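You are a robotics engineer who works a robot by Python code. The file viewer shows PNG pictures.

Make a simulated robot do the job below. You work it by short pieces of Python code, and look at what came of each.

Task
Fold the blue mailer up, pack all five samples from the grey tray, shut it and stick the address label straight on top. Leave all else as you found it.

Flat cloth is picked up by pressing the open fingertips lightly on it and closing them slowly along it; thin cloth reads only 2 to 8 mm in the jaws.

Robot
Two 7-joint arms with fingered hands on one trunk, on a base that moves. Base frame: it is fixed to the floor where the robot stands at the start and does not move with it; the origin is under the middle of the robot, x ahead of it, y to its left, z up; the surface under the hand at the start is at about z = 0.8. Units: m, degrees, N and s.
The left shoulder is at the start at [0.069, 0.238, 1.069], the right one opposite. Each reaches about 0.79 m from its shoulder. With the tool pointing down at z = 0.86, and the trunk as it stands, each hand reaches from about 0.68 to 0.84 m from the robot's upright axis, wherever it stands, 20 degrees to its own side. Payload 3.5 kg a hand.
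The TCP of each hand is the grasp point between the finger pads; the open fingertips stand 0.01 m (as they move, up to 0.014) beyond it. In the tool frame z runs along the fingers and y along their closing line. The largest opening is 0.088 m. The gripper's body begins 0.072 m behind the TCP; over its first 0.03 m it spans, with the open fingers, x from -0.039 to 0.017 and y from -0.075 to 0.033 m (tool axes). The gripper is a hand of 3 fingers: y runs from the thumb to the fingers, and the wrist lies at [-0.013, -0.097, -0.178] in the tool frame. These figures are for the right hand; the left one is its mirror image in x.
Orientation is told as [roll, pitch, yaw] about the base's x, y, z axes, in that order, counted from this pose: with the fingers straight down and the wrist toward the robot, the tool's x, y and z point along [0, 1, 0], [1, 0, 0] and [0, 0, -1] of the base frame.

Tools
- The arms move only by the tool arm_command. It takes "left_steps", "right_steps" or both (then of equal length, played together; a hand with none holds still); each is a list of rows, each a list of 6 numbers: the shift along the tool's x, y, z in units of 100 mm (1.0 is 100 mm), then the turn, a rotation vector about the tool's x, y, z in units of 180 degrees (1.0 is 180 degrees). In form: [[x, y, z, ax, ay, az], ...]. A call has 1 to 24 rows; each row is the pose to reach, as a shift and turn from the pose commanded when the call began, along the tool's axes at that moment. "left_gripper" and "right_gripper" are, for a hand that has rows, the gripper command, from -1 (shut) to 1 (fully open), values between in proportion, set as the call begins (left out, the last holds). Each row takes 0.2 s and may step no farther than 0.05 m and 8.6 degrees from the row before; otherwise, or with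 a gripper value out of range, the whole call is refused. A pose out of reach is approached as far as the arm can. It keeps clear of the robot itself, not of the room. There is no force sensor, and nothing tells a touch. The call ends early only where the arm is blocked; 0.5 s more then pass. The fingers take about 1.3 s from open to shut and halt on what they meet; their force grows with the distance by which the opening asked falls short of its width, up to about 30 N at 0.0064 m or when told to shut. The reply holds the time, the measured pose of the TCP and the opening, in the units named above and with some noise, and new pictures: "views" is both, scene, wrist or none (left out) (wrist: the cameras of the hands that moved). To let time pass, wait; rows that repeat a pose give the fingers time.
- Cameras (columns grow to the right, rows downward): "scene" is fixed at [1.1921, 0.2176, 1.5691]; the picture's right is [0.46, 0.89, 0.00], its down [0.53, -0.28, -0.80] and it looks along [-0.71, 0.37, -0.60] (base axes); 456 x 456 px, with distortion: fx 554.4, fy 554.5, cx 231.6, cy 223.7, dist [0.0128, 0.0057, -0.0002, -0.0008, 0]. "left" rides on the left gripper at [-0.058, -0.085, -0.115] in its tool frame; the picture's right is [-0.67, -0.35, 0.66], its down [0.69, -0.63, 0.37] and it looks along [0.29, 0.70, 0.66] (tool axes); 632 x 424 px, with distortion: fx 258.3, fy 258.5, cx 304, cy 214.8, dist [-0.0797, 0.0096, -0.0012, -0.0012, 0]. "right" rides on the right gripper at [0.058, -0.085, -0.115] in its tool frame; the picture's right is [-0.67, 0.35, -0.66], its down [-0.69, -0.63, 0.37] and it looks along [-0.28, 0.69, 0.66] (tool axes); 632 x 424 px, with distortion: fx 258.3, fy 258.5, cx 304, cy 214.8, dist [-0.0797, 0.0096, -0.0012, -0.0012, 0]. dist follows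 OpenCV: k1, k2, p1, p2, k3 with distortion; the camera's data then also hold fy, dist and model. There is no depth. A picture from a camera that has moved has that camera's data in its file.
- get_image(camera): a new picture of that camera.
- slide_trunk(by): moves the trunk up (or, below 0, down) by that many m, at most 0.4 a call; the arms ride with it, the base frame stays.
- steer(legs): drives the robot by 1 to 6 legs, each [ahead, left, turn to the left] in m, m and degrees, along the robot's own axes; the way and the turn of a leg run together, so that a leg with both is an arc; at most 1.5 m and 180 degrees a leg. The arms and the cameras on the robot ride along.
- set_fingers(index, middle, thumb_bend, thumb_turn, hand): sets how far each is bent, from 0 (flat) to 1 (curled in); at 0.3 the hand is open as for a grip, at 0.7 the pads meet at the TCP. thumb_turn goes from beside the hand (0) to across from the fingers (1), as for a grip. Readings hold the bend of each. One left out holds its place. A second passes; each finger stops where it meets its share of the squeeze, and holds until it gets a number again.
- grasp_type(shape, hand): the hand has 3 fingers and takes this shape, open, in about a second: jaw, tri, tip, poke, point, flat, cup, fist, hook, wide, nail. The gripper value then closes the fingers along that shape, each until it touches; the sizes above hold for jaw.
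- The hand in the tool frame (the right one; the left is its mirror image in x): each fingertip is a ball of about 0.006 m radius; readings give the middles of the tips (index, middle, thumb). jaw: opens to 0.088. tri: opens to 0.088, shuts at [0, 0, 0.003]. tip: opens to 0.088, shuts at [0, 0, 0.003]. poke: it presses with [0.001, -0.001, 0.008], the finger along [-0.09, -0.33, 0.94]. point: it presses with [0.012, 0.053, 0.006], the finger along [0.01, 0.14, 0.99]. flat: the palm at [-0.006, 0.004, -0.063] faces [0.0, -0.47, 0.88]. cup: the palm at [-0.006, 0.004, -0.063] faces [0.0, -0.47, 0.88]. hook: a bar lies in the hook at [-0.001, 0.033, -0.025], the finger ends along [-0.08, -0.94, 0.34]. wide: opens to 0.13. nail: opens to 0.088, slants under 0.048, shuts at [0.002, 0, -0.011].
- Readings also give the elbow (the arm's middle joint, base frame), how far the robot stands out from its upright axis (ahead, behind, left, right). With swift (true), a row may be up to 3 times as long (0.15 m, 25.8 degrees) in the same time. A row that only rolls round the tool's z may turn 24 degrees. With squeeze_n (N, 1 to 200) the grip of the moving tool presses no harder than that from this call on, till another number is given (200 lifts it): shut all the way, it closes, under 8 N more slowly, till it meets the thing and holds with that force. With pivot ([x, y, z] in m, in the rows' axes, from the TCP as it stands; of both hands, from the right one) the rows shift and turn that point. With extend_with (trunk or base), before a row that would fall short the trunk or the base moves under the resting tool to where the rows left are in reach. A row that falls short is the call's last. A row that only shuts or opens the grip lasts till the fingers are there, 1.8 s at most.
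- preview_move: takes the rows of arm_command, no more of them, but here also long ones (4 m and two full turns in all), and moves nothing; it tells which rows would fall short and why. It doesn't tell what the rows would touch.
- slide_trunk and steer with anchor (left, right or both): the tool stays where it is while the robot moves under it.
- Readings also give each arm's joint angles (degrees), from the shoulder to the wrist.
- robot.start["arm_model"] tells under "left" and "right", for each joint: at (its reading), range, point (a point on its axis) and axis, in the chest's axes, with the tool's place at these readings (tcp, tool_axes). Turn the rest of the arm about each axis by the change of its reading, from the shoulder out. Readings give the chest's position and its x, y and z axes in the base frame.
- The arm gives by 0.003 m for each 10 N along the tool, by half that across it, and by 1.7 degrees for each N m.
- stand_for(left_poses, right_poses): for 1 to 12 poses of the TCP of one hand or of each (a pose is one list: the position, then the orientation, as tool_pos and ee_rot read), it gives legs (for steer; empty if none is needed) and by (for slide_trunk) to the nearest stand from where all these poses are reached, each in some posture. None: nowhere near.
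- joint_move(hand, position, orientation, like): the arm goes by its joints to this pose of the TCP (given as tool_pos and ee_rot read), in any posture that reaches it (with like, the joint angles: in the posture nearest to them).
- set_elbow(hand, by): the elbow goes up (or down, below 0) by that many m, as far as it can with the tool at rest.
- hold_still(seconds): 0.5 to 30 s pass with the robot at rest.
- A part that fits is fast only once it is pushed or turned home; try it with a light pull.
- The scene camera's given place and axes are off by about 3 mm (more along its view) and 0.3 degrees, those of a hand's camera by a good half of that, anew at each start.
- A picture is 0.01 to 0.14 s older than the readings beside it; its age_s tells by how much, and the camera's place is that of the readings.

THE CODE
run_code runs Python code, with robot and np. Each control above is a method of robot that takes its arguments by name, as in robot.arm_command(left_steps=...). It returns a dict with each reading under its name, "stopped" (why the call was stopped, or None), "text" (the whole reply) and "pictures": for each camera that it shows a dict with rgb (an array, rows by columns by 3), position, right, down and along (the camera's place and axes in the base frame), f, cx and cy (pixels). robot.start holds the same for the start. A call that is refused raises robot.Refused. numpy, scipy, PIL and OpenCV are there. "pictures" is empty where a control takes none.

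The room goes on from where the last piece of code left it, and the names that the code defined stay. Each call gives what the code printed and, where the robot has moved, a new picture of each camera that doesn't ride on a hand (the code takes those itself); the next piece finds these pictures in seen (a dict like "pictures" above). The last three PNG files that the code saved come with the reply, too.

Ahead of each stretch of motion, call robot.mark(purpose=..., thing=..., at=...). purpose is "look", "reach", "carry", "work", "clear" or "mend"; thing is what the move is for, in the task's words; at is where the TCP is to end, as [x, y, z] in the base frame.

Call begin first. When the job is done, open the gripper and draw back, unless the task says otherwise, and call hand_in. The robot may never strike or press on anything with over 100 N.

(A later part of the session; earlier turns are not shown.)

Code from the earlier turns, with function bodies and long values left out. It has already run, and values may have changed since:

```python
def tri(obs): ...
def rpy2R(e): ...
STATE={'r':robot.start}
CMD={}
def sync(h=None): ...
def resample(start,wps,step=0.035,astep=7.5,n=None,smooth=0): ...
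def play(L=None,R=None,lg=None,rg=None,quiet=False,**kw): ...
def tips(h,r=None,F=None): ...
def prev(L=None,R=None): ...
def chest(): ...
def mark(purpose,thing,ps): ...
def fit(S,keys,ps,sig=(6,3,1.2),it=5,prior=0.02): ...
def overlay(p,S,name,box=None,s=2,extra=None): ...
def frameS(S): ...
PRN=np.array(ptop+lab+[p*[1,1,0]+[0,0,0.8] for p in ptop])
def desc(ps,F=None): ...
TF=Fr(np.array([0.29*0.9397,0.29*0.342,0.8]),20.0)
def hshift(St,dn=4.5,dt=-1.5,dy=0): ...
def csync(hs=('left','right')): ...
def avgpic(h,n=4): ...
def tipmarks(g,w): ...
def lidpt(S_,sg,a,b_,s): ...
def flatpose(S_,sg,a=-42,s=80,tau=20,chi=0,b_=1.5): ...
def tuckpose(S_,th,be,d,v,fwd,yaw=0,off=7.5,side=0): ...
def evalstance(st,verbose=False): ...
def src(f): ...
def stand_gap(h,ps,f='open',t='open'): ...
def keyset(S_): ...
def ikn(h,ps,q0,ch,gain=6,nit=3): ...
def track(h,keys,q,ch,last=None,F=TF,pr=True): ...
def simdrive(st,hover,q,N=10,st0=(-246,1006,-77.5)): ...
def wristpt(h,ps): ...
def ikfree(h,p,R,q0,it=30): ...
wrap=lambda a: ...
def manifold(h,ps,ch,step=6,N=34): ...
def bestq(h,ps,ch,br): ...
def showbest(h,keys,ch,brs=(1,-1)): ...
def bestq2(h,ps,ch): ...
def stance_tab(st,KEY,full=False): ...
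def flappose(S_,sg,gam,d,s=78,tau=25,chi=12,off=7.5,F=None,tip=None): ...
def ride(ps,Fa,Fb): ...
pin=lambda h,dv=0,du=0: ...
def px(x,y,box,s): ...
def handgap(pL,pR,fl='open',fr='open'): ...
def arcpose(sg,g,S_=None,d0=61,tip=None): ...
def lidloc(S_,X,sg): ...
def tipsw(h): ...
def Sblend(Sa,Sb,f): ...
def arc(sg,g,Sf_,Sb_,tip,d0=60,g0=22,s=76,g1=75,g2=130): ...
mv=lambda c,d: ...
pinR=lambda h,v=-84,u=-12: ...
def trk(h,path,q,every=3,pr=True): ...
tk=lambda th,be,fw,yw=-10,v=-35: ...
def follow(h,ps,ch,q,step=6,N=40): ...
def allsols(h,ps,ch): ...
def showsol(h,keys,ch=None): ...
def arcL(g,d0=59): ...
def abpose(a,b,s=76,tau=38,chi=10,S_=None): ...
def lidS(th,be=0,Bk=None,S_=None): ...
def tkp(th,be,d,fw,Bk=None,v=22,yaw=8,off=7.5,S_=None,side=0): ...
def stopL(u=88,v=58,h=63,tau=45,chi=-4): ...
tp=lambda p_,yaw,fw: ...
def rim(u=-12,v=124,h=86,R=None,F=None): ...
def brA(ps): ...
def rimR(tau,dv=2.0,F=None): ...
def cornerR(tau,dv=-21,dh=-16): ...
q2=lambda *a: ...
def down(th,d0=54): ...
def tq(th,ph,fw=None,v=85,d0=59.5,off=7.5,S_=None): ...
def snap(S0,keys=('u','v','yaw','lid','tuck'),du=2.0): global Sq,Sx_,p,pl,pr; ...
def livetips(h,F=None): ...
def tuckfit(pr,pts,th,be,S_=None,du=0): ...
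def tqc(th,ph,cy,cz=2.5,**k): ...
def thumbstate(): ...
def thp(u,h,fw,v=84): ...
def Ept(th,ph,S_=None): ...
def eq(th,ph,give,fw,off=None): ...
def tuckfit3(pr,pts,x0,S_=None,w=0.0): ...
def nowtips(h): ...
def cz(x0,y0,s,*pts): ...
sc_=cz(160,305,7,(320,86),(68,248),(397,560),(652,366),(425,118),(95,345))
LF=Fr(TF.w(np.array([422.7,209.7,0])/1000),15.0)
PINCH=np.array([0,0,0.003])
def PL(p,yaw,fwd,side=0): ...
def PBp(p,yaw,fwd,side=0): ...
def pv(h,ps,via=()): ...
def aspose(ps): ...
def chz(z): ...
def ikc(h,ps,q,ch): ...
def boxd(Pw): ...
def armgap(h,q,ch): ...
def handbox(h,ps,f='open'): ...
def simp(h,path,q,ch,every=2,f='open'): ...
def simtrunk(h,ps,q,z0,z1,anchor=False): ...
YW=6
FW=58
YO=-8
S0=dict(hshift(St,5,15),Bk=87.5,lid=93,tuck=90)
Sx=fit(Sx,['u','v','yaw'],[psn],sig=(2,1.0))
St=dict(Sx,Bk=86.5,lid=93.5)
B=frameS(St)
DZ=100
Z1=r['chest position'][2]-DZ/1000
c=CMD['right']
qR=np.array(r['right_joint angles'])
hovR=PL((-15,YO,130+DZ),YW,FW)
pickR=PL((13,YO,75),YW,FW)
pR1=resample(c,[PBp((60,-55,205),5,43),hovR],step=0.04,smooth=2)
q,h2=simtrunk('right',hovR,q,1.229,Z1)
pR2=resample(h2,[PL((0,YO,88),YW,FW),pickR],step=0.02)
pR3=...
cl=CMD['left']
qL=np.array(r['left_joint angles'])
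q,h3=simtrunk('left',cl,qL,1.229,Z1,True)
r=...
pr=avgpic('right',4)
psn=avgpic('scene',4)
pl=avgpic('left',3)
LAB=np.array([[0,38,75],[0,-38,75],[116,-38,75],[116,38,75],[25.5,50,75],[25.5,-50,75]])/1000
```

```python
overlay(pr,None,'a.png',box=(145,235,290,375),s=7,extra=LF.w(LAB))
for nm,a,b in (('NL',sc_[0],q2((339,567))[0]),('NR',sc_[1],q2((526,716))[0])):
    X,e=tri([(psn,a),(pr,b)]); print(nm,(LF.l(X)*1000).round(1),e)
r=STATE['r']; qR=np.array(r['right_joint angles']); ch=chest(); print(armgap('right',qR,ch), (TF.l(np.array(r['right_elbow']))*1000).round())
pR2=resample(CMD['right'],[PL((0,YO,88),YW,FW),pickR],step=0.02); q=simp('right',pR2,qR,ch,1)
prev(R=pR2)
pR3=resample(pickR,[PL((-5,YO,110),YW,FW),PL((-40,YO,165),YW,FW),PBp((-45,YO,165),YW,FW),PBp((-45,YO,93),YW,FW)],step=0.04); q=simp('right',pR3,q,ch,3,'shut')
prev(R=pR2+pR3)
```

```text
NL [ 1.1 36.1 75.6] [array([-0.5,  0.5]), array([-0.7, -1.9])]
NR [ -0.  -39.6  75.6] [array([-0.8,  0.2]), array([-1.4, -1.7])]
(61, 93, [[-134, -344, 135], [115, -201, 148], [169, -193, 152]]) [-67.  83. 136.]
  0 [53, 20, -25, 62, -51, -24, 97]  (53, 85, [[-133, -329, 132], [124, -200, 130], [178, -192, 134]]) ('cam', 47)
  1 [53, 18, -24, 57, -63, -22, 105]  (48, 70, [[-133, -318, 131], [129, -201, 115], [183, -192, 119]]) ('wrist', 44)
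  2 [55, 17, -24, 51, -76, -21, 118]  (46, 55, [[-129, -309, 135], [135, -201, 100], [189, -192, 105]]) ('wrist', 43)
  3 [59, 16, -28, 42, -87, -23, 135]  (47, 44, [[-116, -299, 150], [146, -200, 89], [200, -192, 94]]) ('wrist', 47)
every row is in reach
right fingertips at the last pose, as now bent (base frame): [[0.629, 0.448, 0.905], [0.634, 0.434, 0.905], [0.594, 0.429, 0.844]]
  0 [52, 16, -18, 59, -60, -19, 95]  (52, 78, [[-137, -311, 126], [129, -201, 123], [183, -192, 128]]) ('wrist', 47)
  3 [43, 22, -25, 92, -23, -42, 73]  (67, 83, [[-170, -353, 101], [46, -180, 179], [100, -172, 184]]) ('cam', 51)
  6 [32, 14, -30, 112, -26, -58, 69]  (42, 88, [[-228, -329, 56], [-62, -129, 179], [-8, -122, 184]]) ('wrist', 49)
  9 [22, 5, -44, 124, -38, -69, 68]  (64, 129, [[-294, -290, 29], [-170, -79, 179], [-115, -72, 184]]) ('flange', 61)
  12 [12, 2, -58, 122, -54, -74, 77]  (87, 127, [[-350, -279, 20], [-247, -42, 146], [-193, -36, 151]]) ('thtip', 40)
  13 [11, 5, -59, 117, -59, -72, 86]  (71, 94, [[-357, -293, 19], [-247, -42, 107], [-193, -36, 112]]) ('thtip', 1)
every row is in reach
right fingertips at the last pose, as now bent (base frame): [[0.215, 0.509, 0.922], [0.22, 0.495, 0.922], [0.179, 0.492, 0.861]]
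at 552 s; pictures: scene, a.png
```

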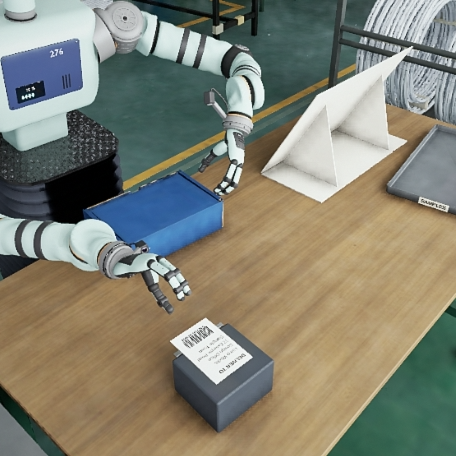

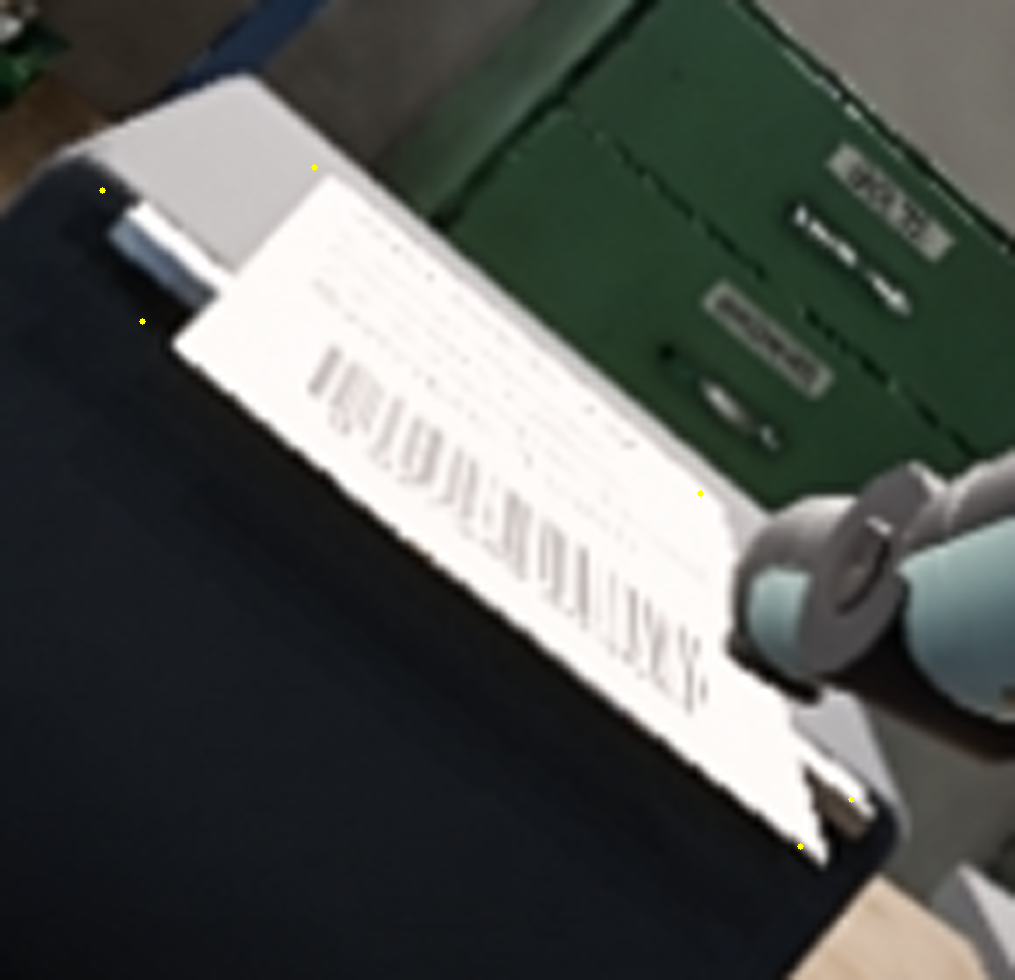

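```python
pickR=PL((13.5,-9,75.5),YW,FW)
pR2=resample(CMD['right'],[PL((-2,-9,88),YW,FW),pickR],step=0.02)
mark('reach','address label',pickR)
r=play(R=pR2,quiet=True); print(r['stopped'],r['right_joint angles'],(TF.l(np.array(r['right_elbow']))*1000).round())
print(tips('right',F=LF).round(1),(LF.l(np.array(r['right_tool_pos'])+rpy2R(r['right_ee_rot'])@PINCH)*1000).round(1))
pr=avgpic('right',4); psn=avgpic('scene',3); pl=avgpic('left',3)
overlay(pl,None,'a.png',box=(280,0,560,160),s=4); overlay(pr,None,'b.png',s=2,extra=LF.w(LAB)); overlay(psn,None,'c.png',box=(100,250,290,440),s=5,extra=LF.w(LAB))
```

```text
None [57.9, 16.6, -26.9, 44.0, -86.2, -22.2, 132.9] [-49. 121. 148.]
[[ 33.2  -1.5 103.6]
 [ 34.5 -15.8 104.7]
 [ -5.7 -10.7  42.9]] [14.9 -8.4 73.9]
at 554 s; pictures: scene, a.png, b.png, c.png
```

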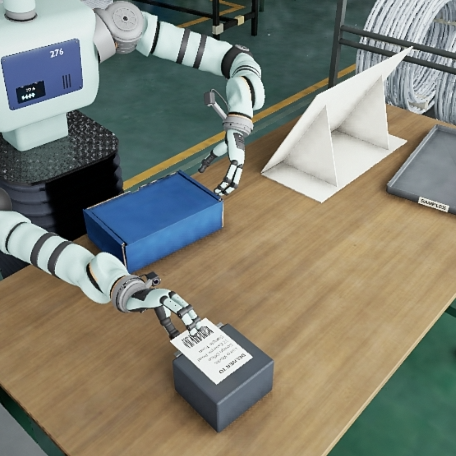

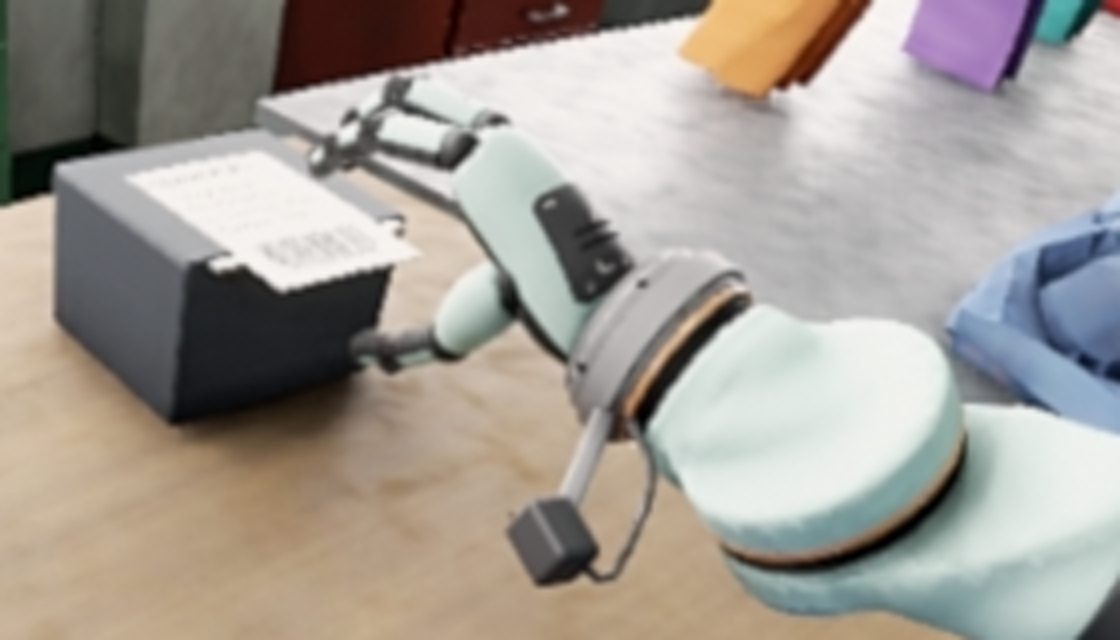

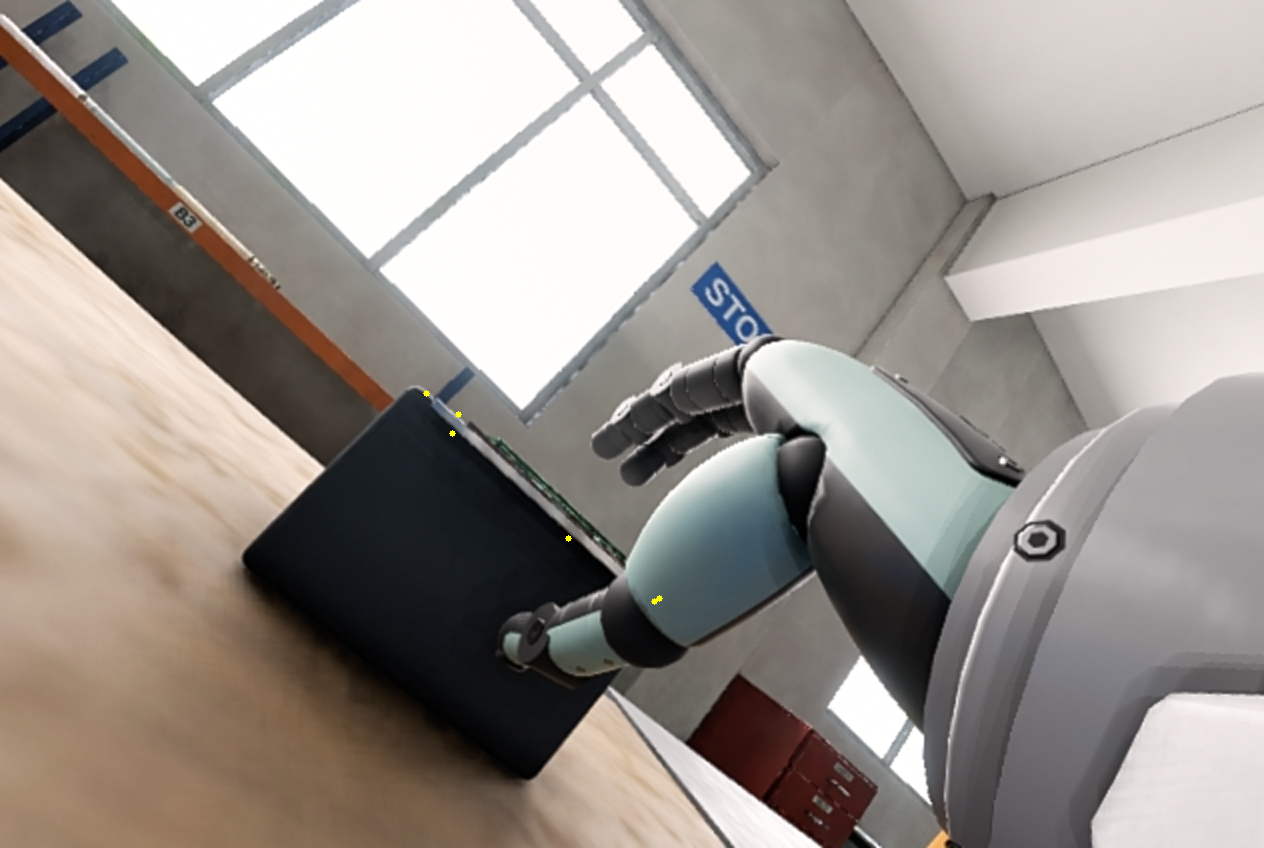

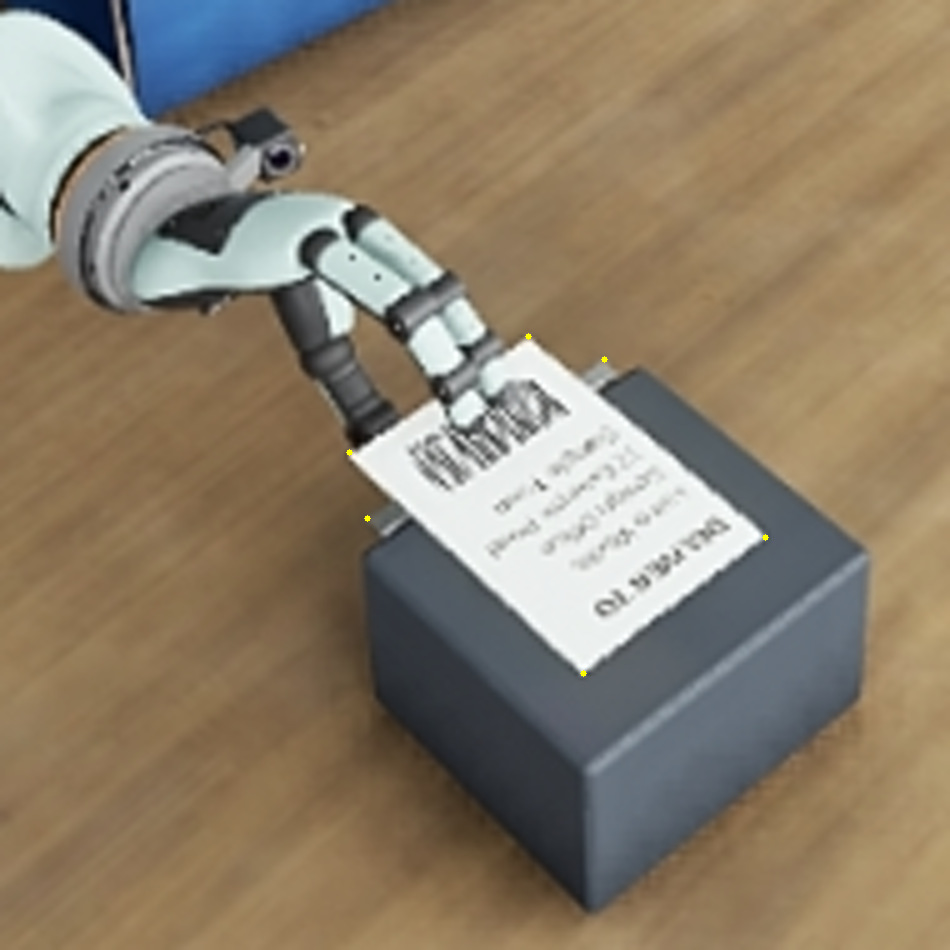

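```python
g_=mv(CMD['right'],(0,0,1.5))
mark('reach','address label',g_)
r=play(R=[g_]*9,rg=-1,squeeze_n=15,quiet=True); print(r['stopped'],r['right_grip_width'],r['right_fingertips'],r['right_bend'])
print(tips('right',F=LF).round(1),(LF.l(nowtips('right'))*1000).round(1))
pr=avgpic('right',4); psn=avgpic('scene',3); pl=avgpic('left',3)
overlay(pl,None,'a.png',box=(280,0,560,160),s=4); overlay(pr,None,'b.png',s=2,extra=LF.w(LAB)); overlay(psn,None,'c.png',box=(100,250,290,440),s=5,extra=LF.w(LAB))
```

```text
None 0.0 [[0.0046, 0.0052, 0.004], [-0.0089, 0.0062, 0.0029], [0.0002, -0.0106, 0.0034]] [0.69, 0.7, 0.69, 1.0]
[[ 17.6  -3.6  79.9]
 [ 18.7 -17.   81.3]
 [  9.3  -8.9  66.8]] [[ 16.5  -4.2  80. ]
 [ 17.9 -18.1  82. ]
 [  8.9  -9.4  68. ]]
at 556 s; pictures: scene, a.png, b.png, c.png
```

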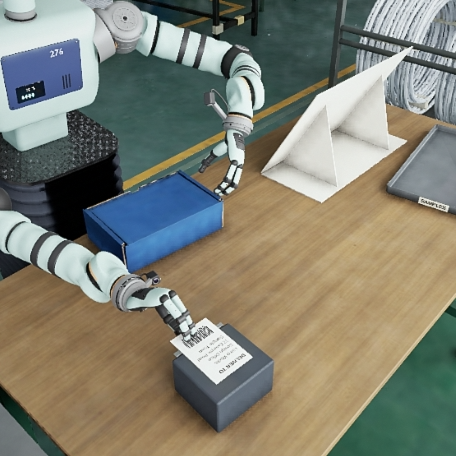

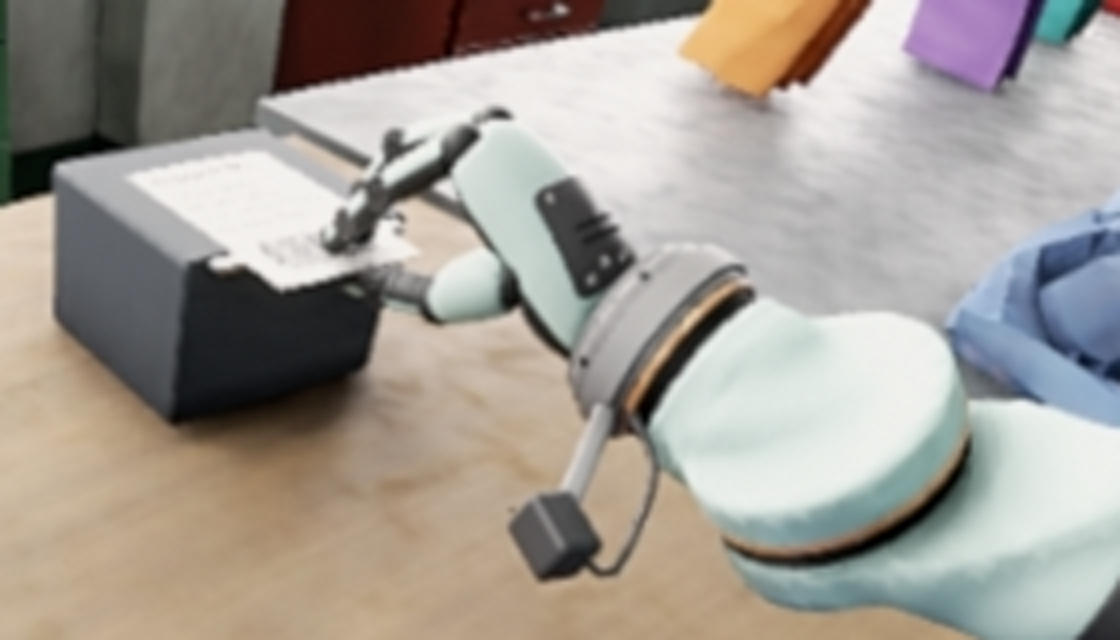

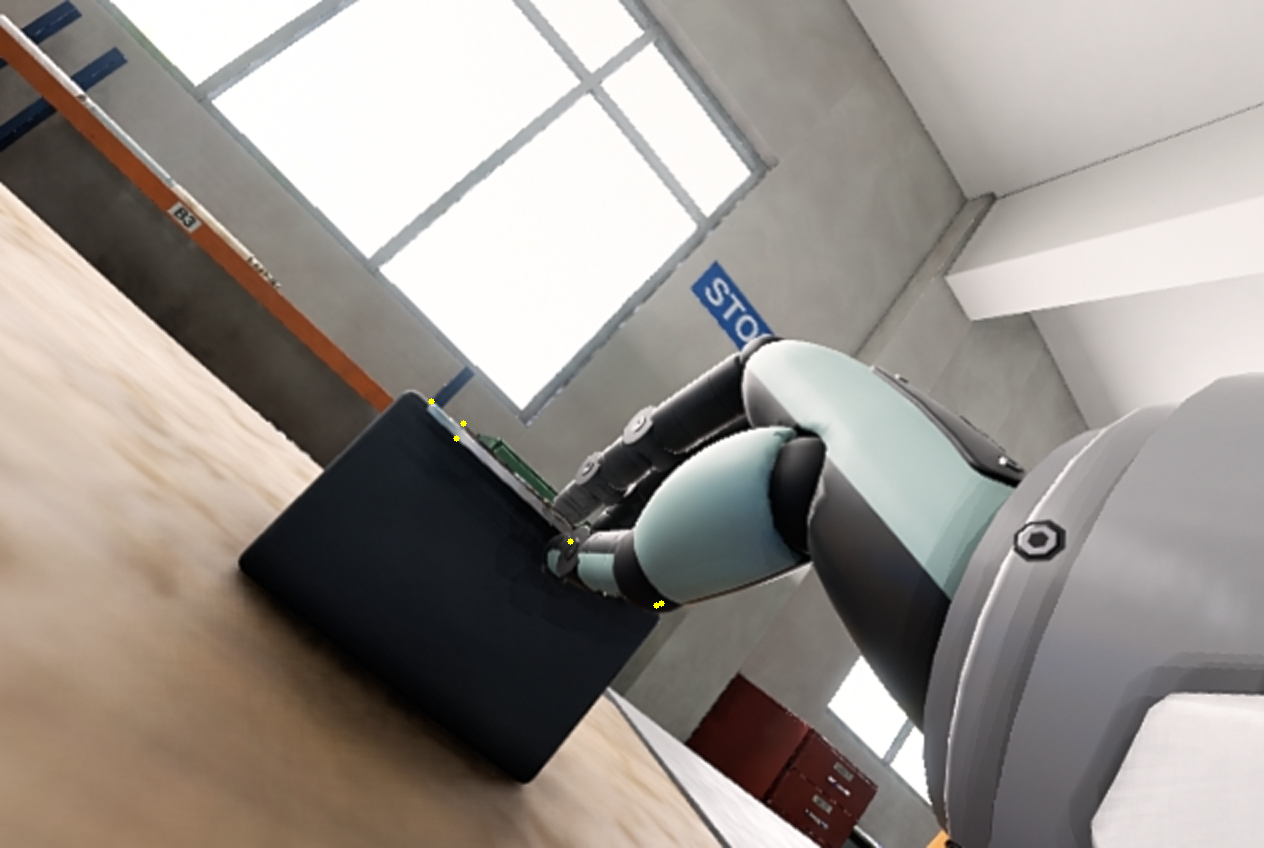

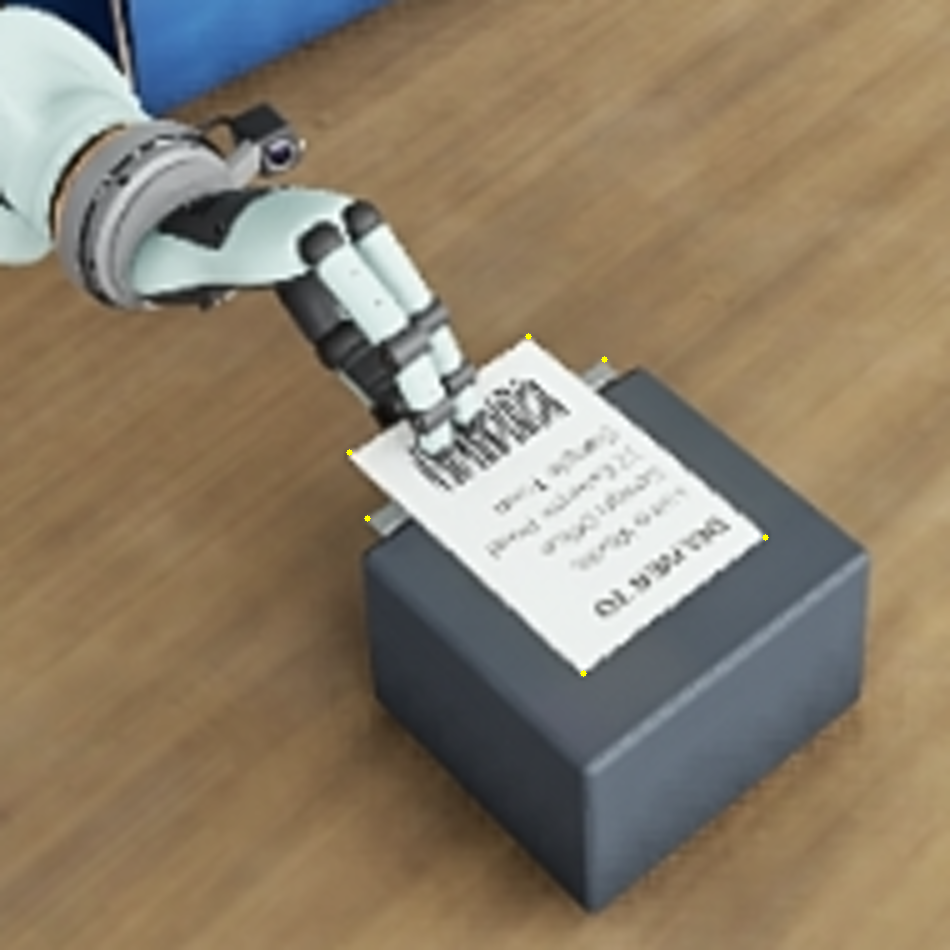

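```python
c=CMD['right']; mvL=lambda c,d:(c[0]+LF.R@np.array(d)/1000,c[1])
path=resample(c,[mvL(c,(-5,0,6)),mvL(c,(-18,0,28))],step=0.007)
mark('carry','address label',PBp((-45,YO,93),YW,FW))
r=play(R=path,quiet=True); print(r['stopped'],r['right_grip_width'],r['right_fingertips'],r['right_bend'])
print(tips('right',F=LF).round(1))
pr=avgpic('right',4); psn=avgpic('scene',3); pl=avgpic('left',3)
overlay(pl,None,'a.png',box=(280,0,560,160),s=4); overlay(pr,None,'b.png',s=2,extra=LF.w(LAB)); overlay(psn,None,'c.png',box=(100,250,290,440),s=5,extra=LF.w(LAB))
```

```text
None 0.0005 [[0.0056, 0.0, 0.0021], [-0.0093, 0.0007, 0.0007], [-0.0011, -0.0021, -0.0001]] [0.72, 0.72, 0.69, 1.0]
[[ -5.4  -2.8 104. ]
 [ -4.6 -17.8 105.3]
 [ -7.6  -9.8 103.4]]
at 558 s; pictures: scene, a.png, b.png, c.png
```

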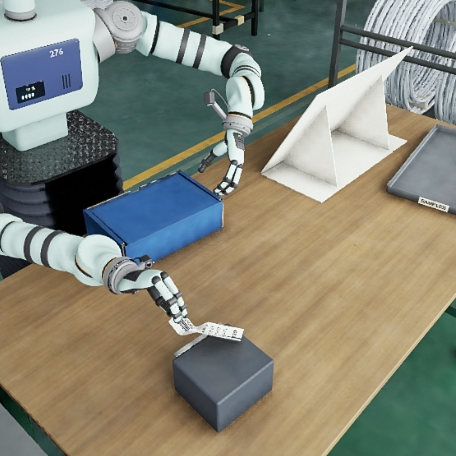

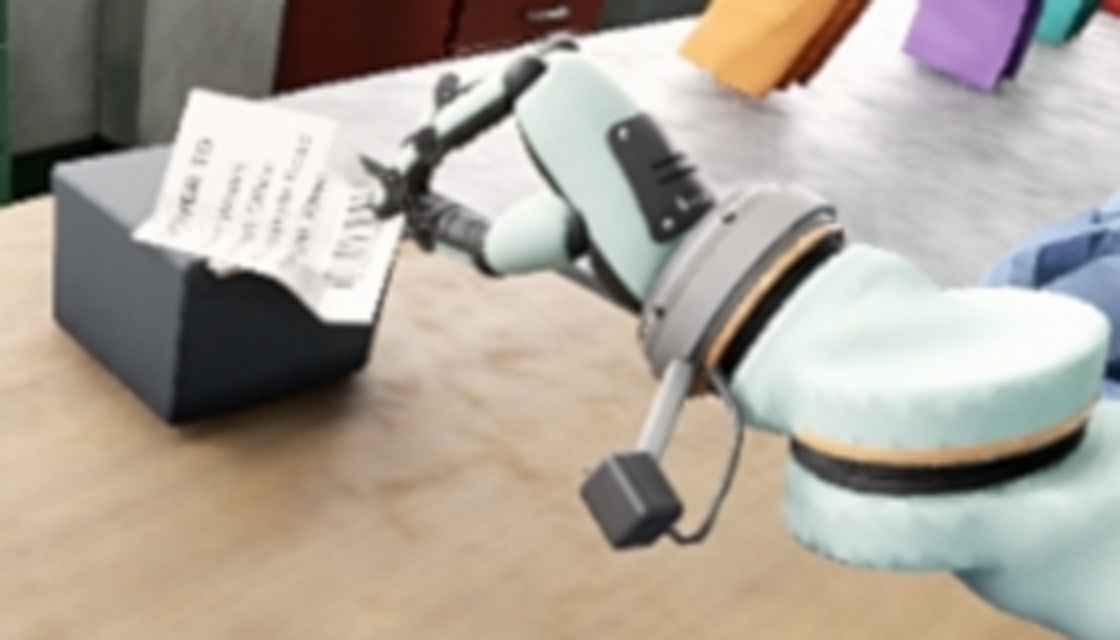

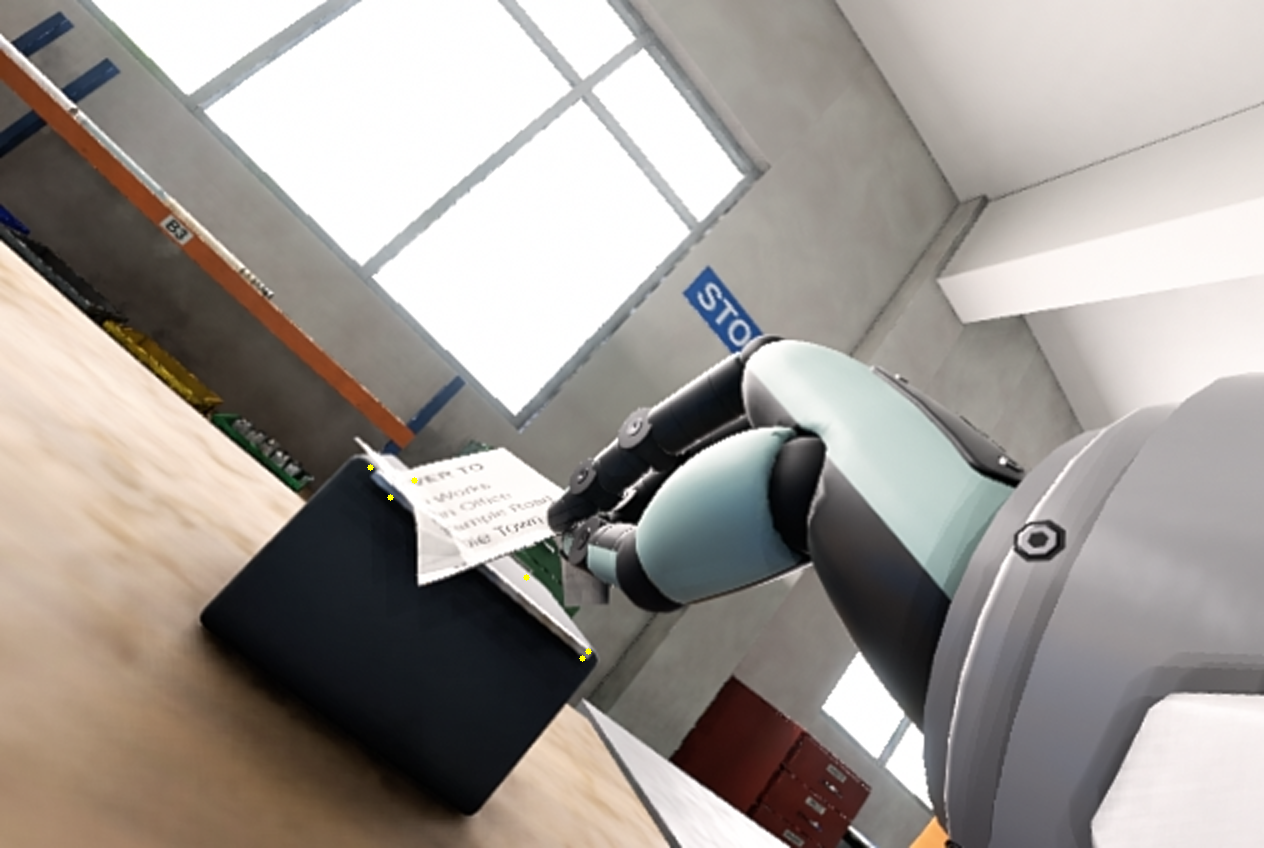

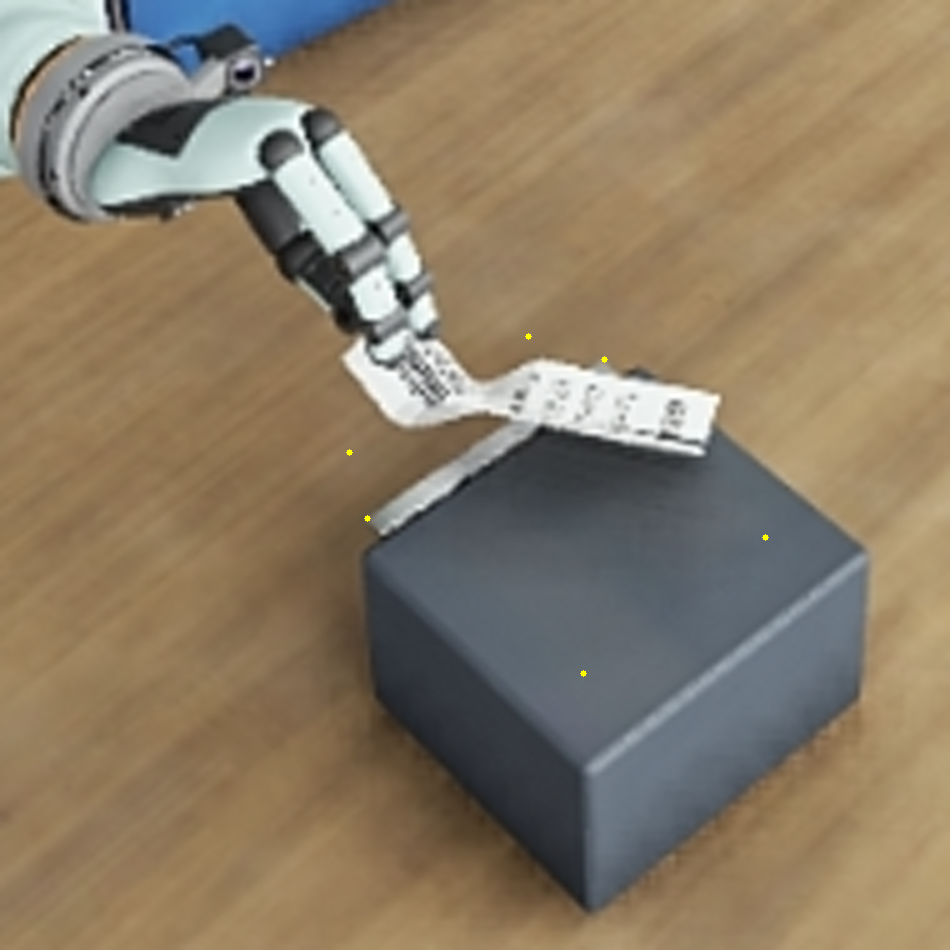

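```python
pr=avgpic('right',6); psn=avgpic('scene',6); pl=avgpic('left',6)
Pn=nowtips('right'); print(((Pn-CMD['right'][0])@CMD['right'][1]*1000).round(1))
def gam(p,g=0.6):
    q=dict(p); q['rgb']=(255*(p['rgbf']/255)**g).astype(np.uint8); return q
overlay(gam(pr),None,'a.png',box=(165,200,345,330),s=7); overlay(pl,None,'b.png',box=(300,10,410,95),s=11); overlay(psn,None,'c.png',box=(155,295,255,360),s=12)
print(STATE['r']['text'])
```

```text
[[ 5.8 -0.5  2.2]
 [-9.1  0.1  1.3]
 [-1.7 -2.9  0.3]]
time: 557.5
left_tool_pos: [0.275, 0.6364, 0.9275]
left_ee_rot: [-42.2, 13.1, 4.5]
left_grip_width: 0.0563
left_shape: jaw
left_bend: [0.44, 0.43, 0.46, 0.99]
left_fingertips: [[-0.0045, 0.0348, 0.003], [0.0088, 0.0345, 0.0034], [0.0005, -0.0358, 0.0021]]
left_joint angles: [52.2, 59.7, -36.4, 103.6, -112.9, 67.4, -148.1]
left_elbow: [-0.0635, 0.8768, 1.0264]
right_tool_pos: [0.5939, 0.4308, 0.9051]
right_ee_rot: [0.2, -58.0, 20.8]
right_grip_width: 0.0005
right_shape: jaw
right_bend: [0.72, 0.72, 0.69, 1.0]
right_fingertips: [[0.0056, 0.0, 0.0021], [-0.0093, 0.0007, 0.0007], [-0.0011, -0.0021, -0.0001]]
right_joint angles: [52.1, 17.1, -20.7, 59.4, -60.4, -20.3, 99.3]
right_elbow: [0.1743, 0.1782, 0.928]
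right joints allow a turn about the tool's z of: [120.0, -130.0]
trunk travel left (down, up): [-0.203, 0.251]
robot x, y, heading: [-0.1903, 0.3616, 15.8]
stands out: [0.787, 0.263, 0.534, 0.349]
chest position: [-0.1687, 0.3712, 1.125]
chest axes: [[0.9487, 0.2668, -0.1695], [-0.2708, 0.9626, -0.0006], [0.163, 0.0465, 0.9855]]
at 558 s; pictures: scene, a.png, b.png, c.png
```

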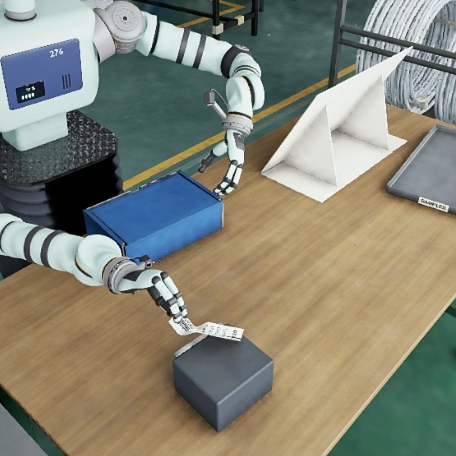

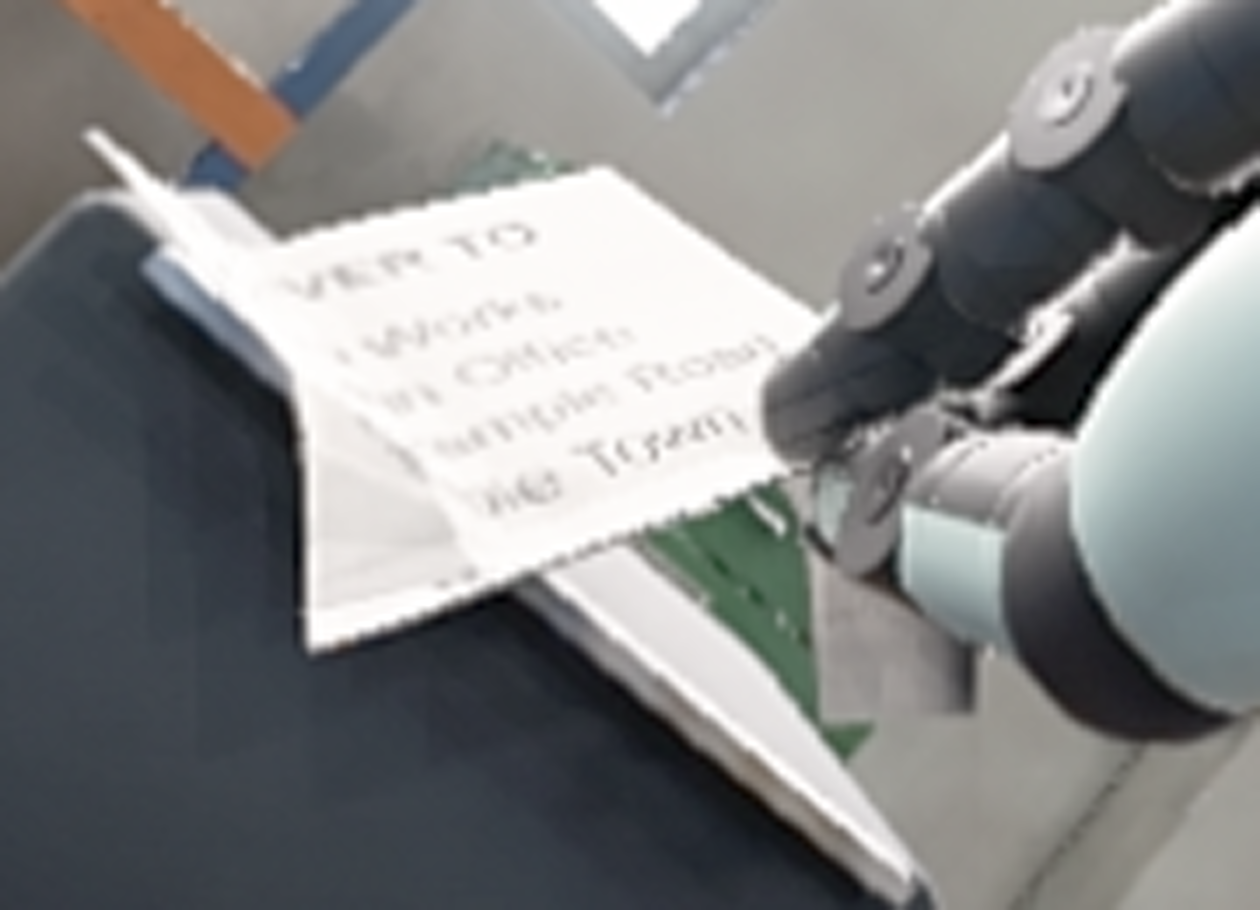

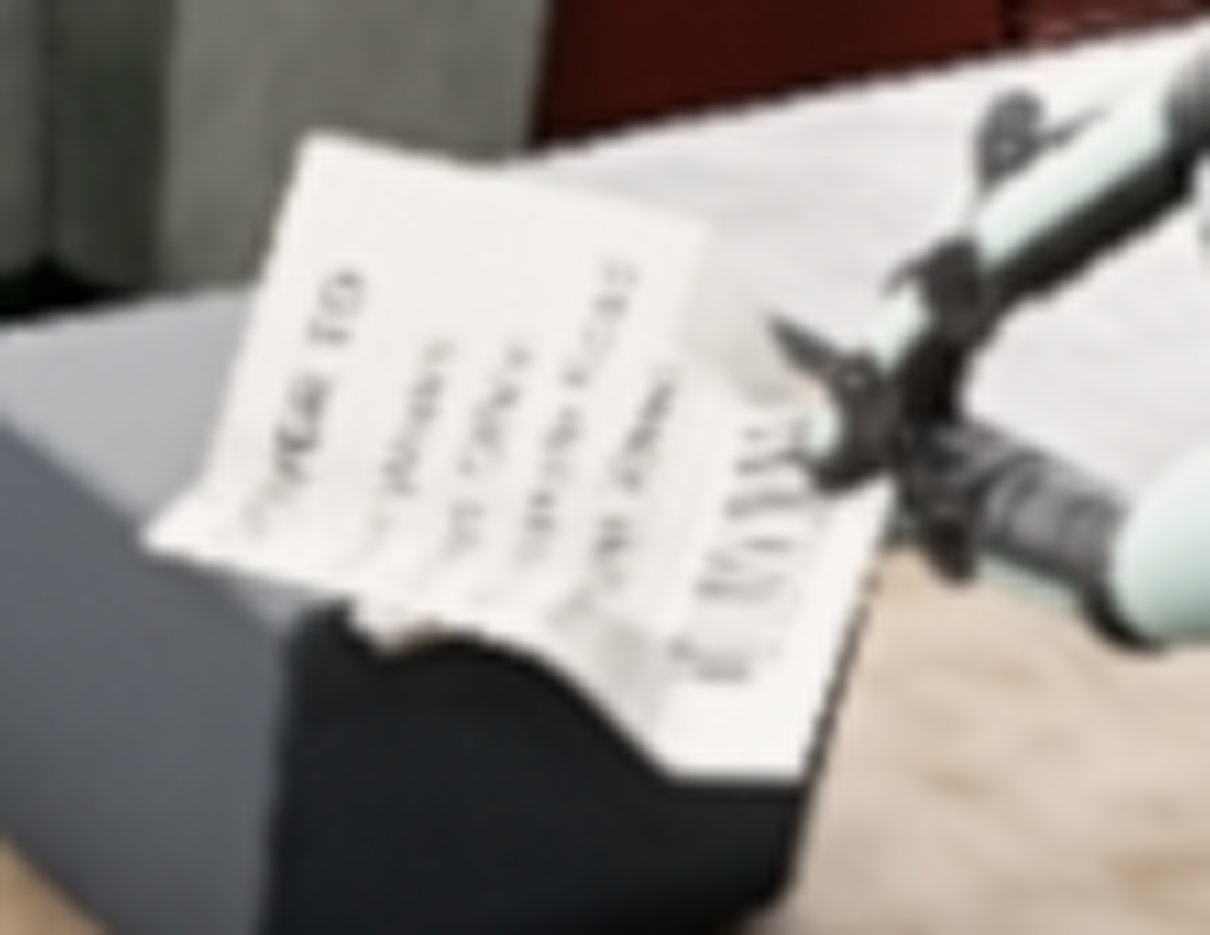

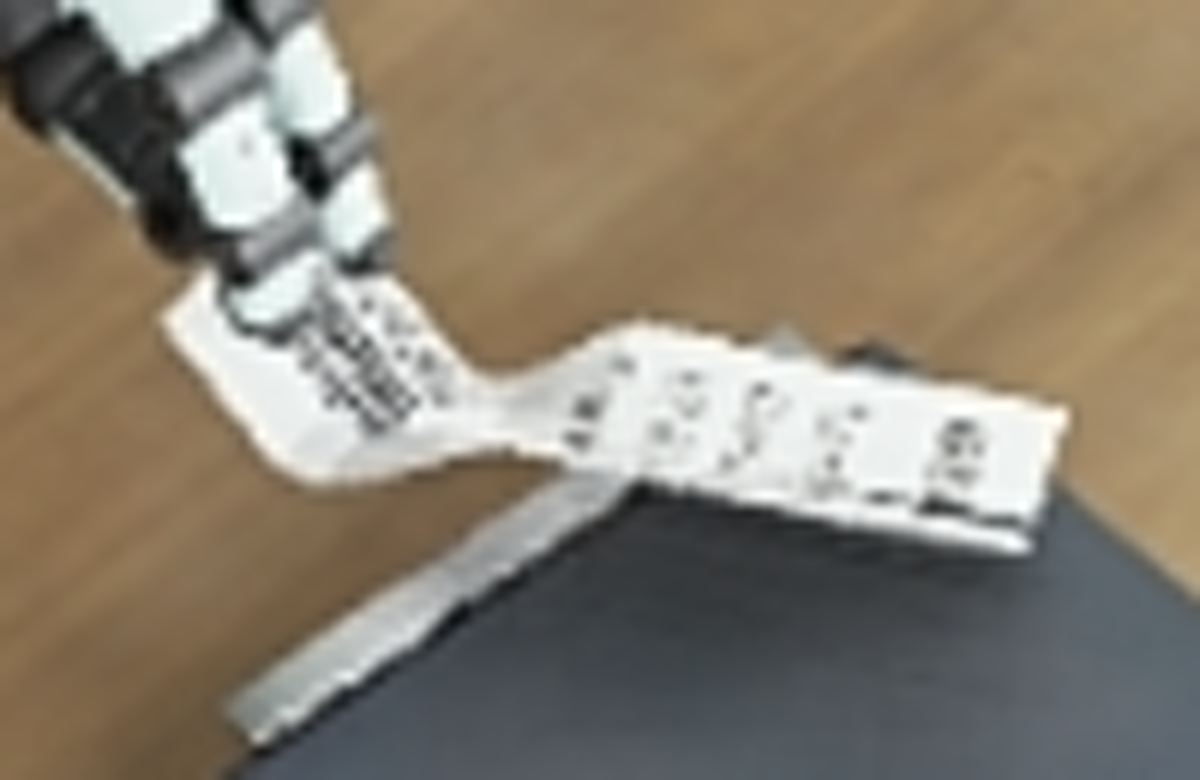

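```python
s_=dict(zip(['FL','FR','NR','foldR','NLq'],cz(155,295,12,(1068,412),(1030,550),(160,315),(320,482),(395,275))))
l_=dict(zip(['FL','FR','NL','foldL','foldR2'],cz(300,10,11,(142,545),(312,132),(805,780),(672,775),(712,225))))
r_=dict(zip(['FL','FR','NL','NR','foldR'],cz(165,200,7,(85,130),(607,167),(310,655),(975,712),(820,720))))
for k in ['FL','FR','NL','NR','foldR']:
    obs=[(p_,d[k]) for p_,d in ((psn,s_),(pl,l_),(pr,r_)) if k in d]
    X,e=tri(obs); print(k,(LF.l(X)*1000).round(1),e)
print((LF.l(PRN)*1000).round(0))
```

```text
FL [63.6 66.6 75. ] [array([-0.4,  0.2]), array([-0.1, -0.8]), array([-1.6,  0.2])]
FR [101.1  19.  114.5] [array([-2.9,  0.5]), array([-1.8, -1.5]), array([-1.9,  0. ])]
NL [-32.4  17.9  69.8] [array([-0.7,  1.4]), array([ 4.7, -2.1])]
NR [-21.  -23.9  93. ] [array([-0.2,  0.1]), array([-0.4, -0.5])]
foldR [ 10.  -23.6  83.6] [array([-1.4,  0.6]), array([-2.2, -3. ])]
[[ 34. -57.  72.]
 [ 33.  57.  72.]
 [142.  59.  72.]
 [140. -56.  72.]
 [  2. -38.  75.]
 [  2.  38.  75.]
 [116.  35.  75.]
 [116. -38.  75.]
 [ 34. -57.   0.]
 [ 33.  57.   0.]
 [142.  59.   0.]
 [140. -56.   0.]]
at 558 s; pictures: none, as the robot has not moved
```

```python
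mark('mend','address label',CMD['right'])
r=robot.set_fingers(index=0.70,middle=0.70,thumb_bend=0.70,hand='right'); STATE['r']=r
print(r['right_fingertips'],r['right_bend'],r['stopped'])
def labpics(n=4):
    global pr,psn,pl
    pr=avgpic('right',n); psn=avgpic('scene',n); pl=avgpic('left',n)
    Pn=nowtips('right'); print(((Pn-CMD['right'][0])@CMD['right'][1]*1000).round(1).tolist())
labpics()
overlay(gam(pr),None,'a.png',box=(165,200,345,330),s=7); overlay(pl,None,'b.png',box=(290,5,420,105),s=9); overlay(psn,None,'c.png',box=(150,290,280,400),s=8)
```

```text
[[0.0099, 0.0091, 0.0047], [-0.0115, 0.0047, 0.0039], [0.0004, -0.0053, 0.0028]] [0.61, 0.7, 0.7, 1.0] None
[[8.7, 6.3, 5.5], [-10.9, 4.3, 4.2], [-0.4, -4.9, 0.8]]
at 560 s; pictures: scene, a.png, b.png, c.png
```

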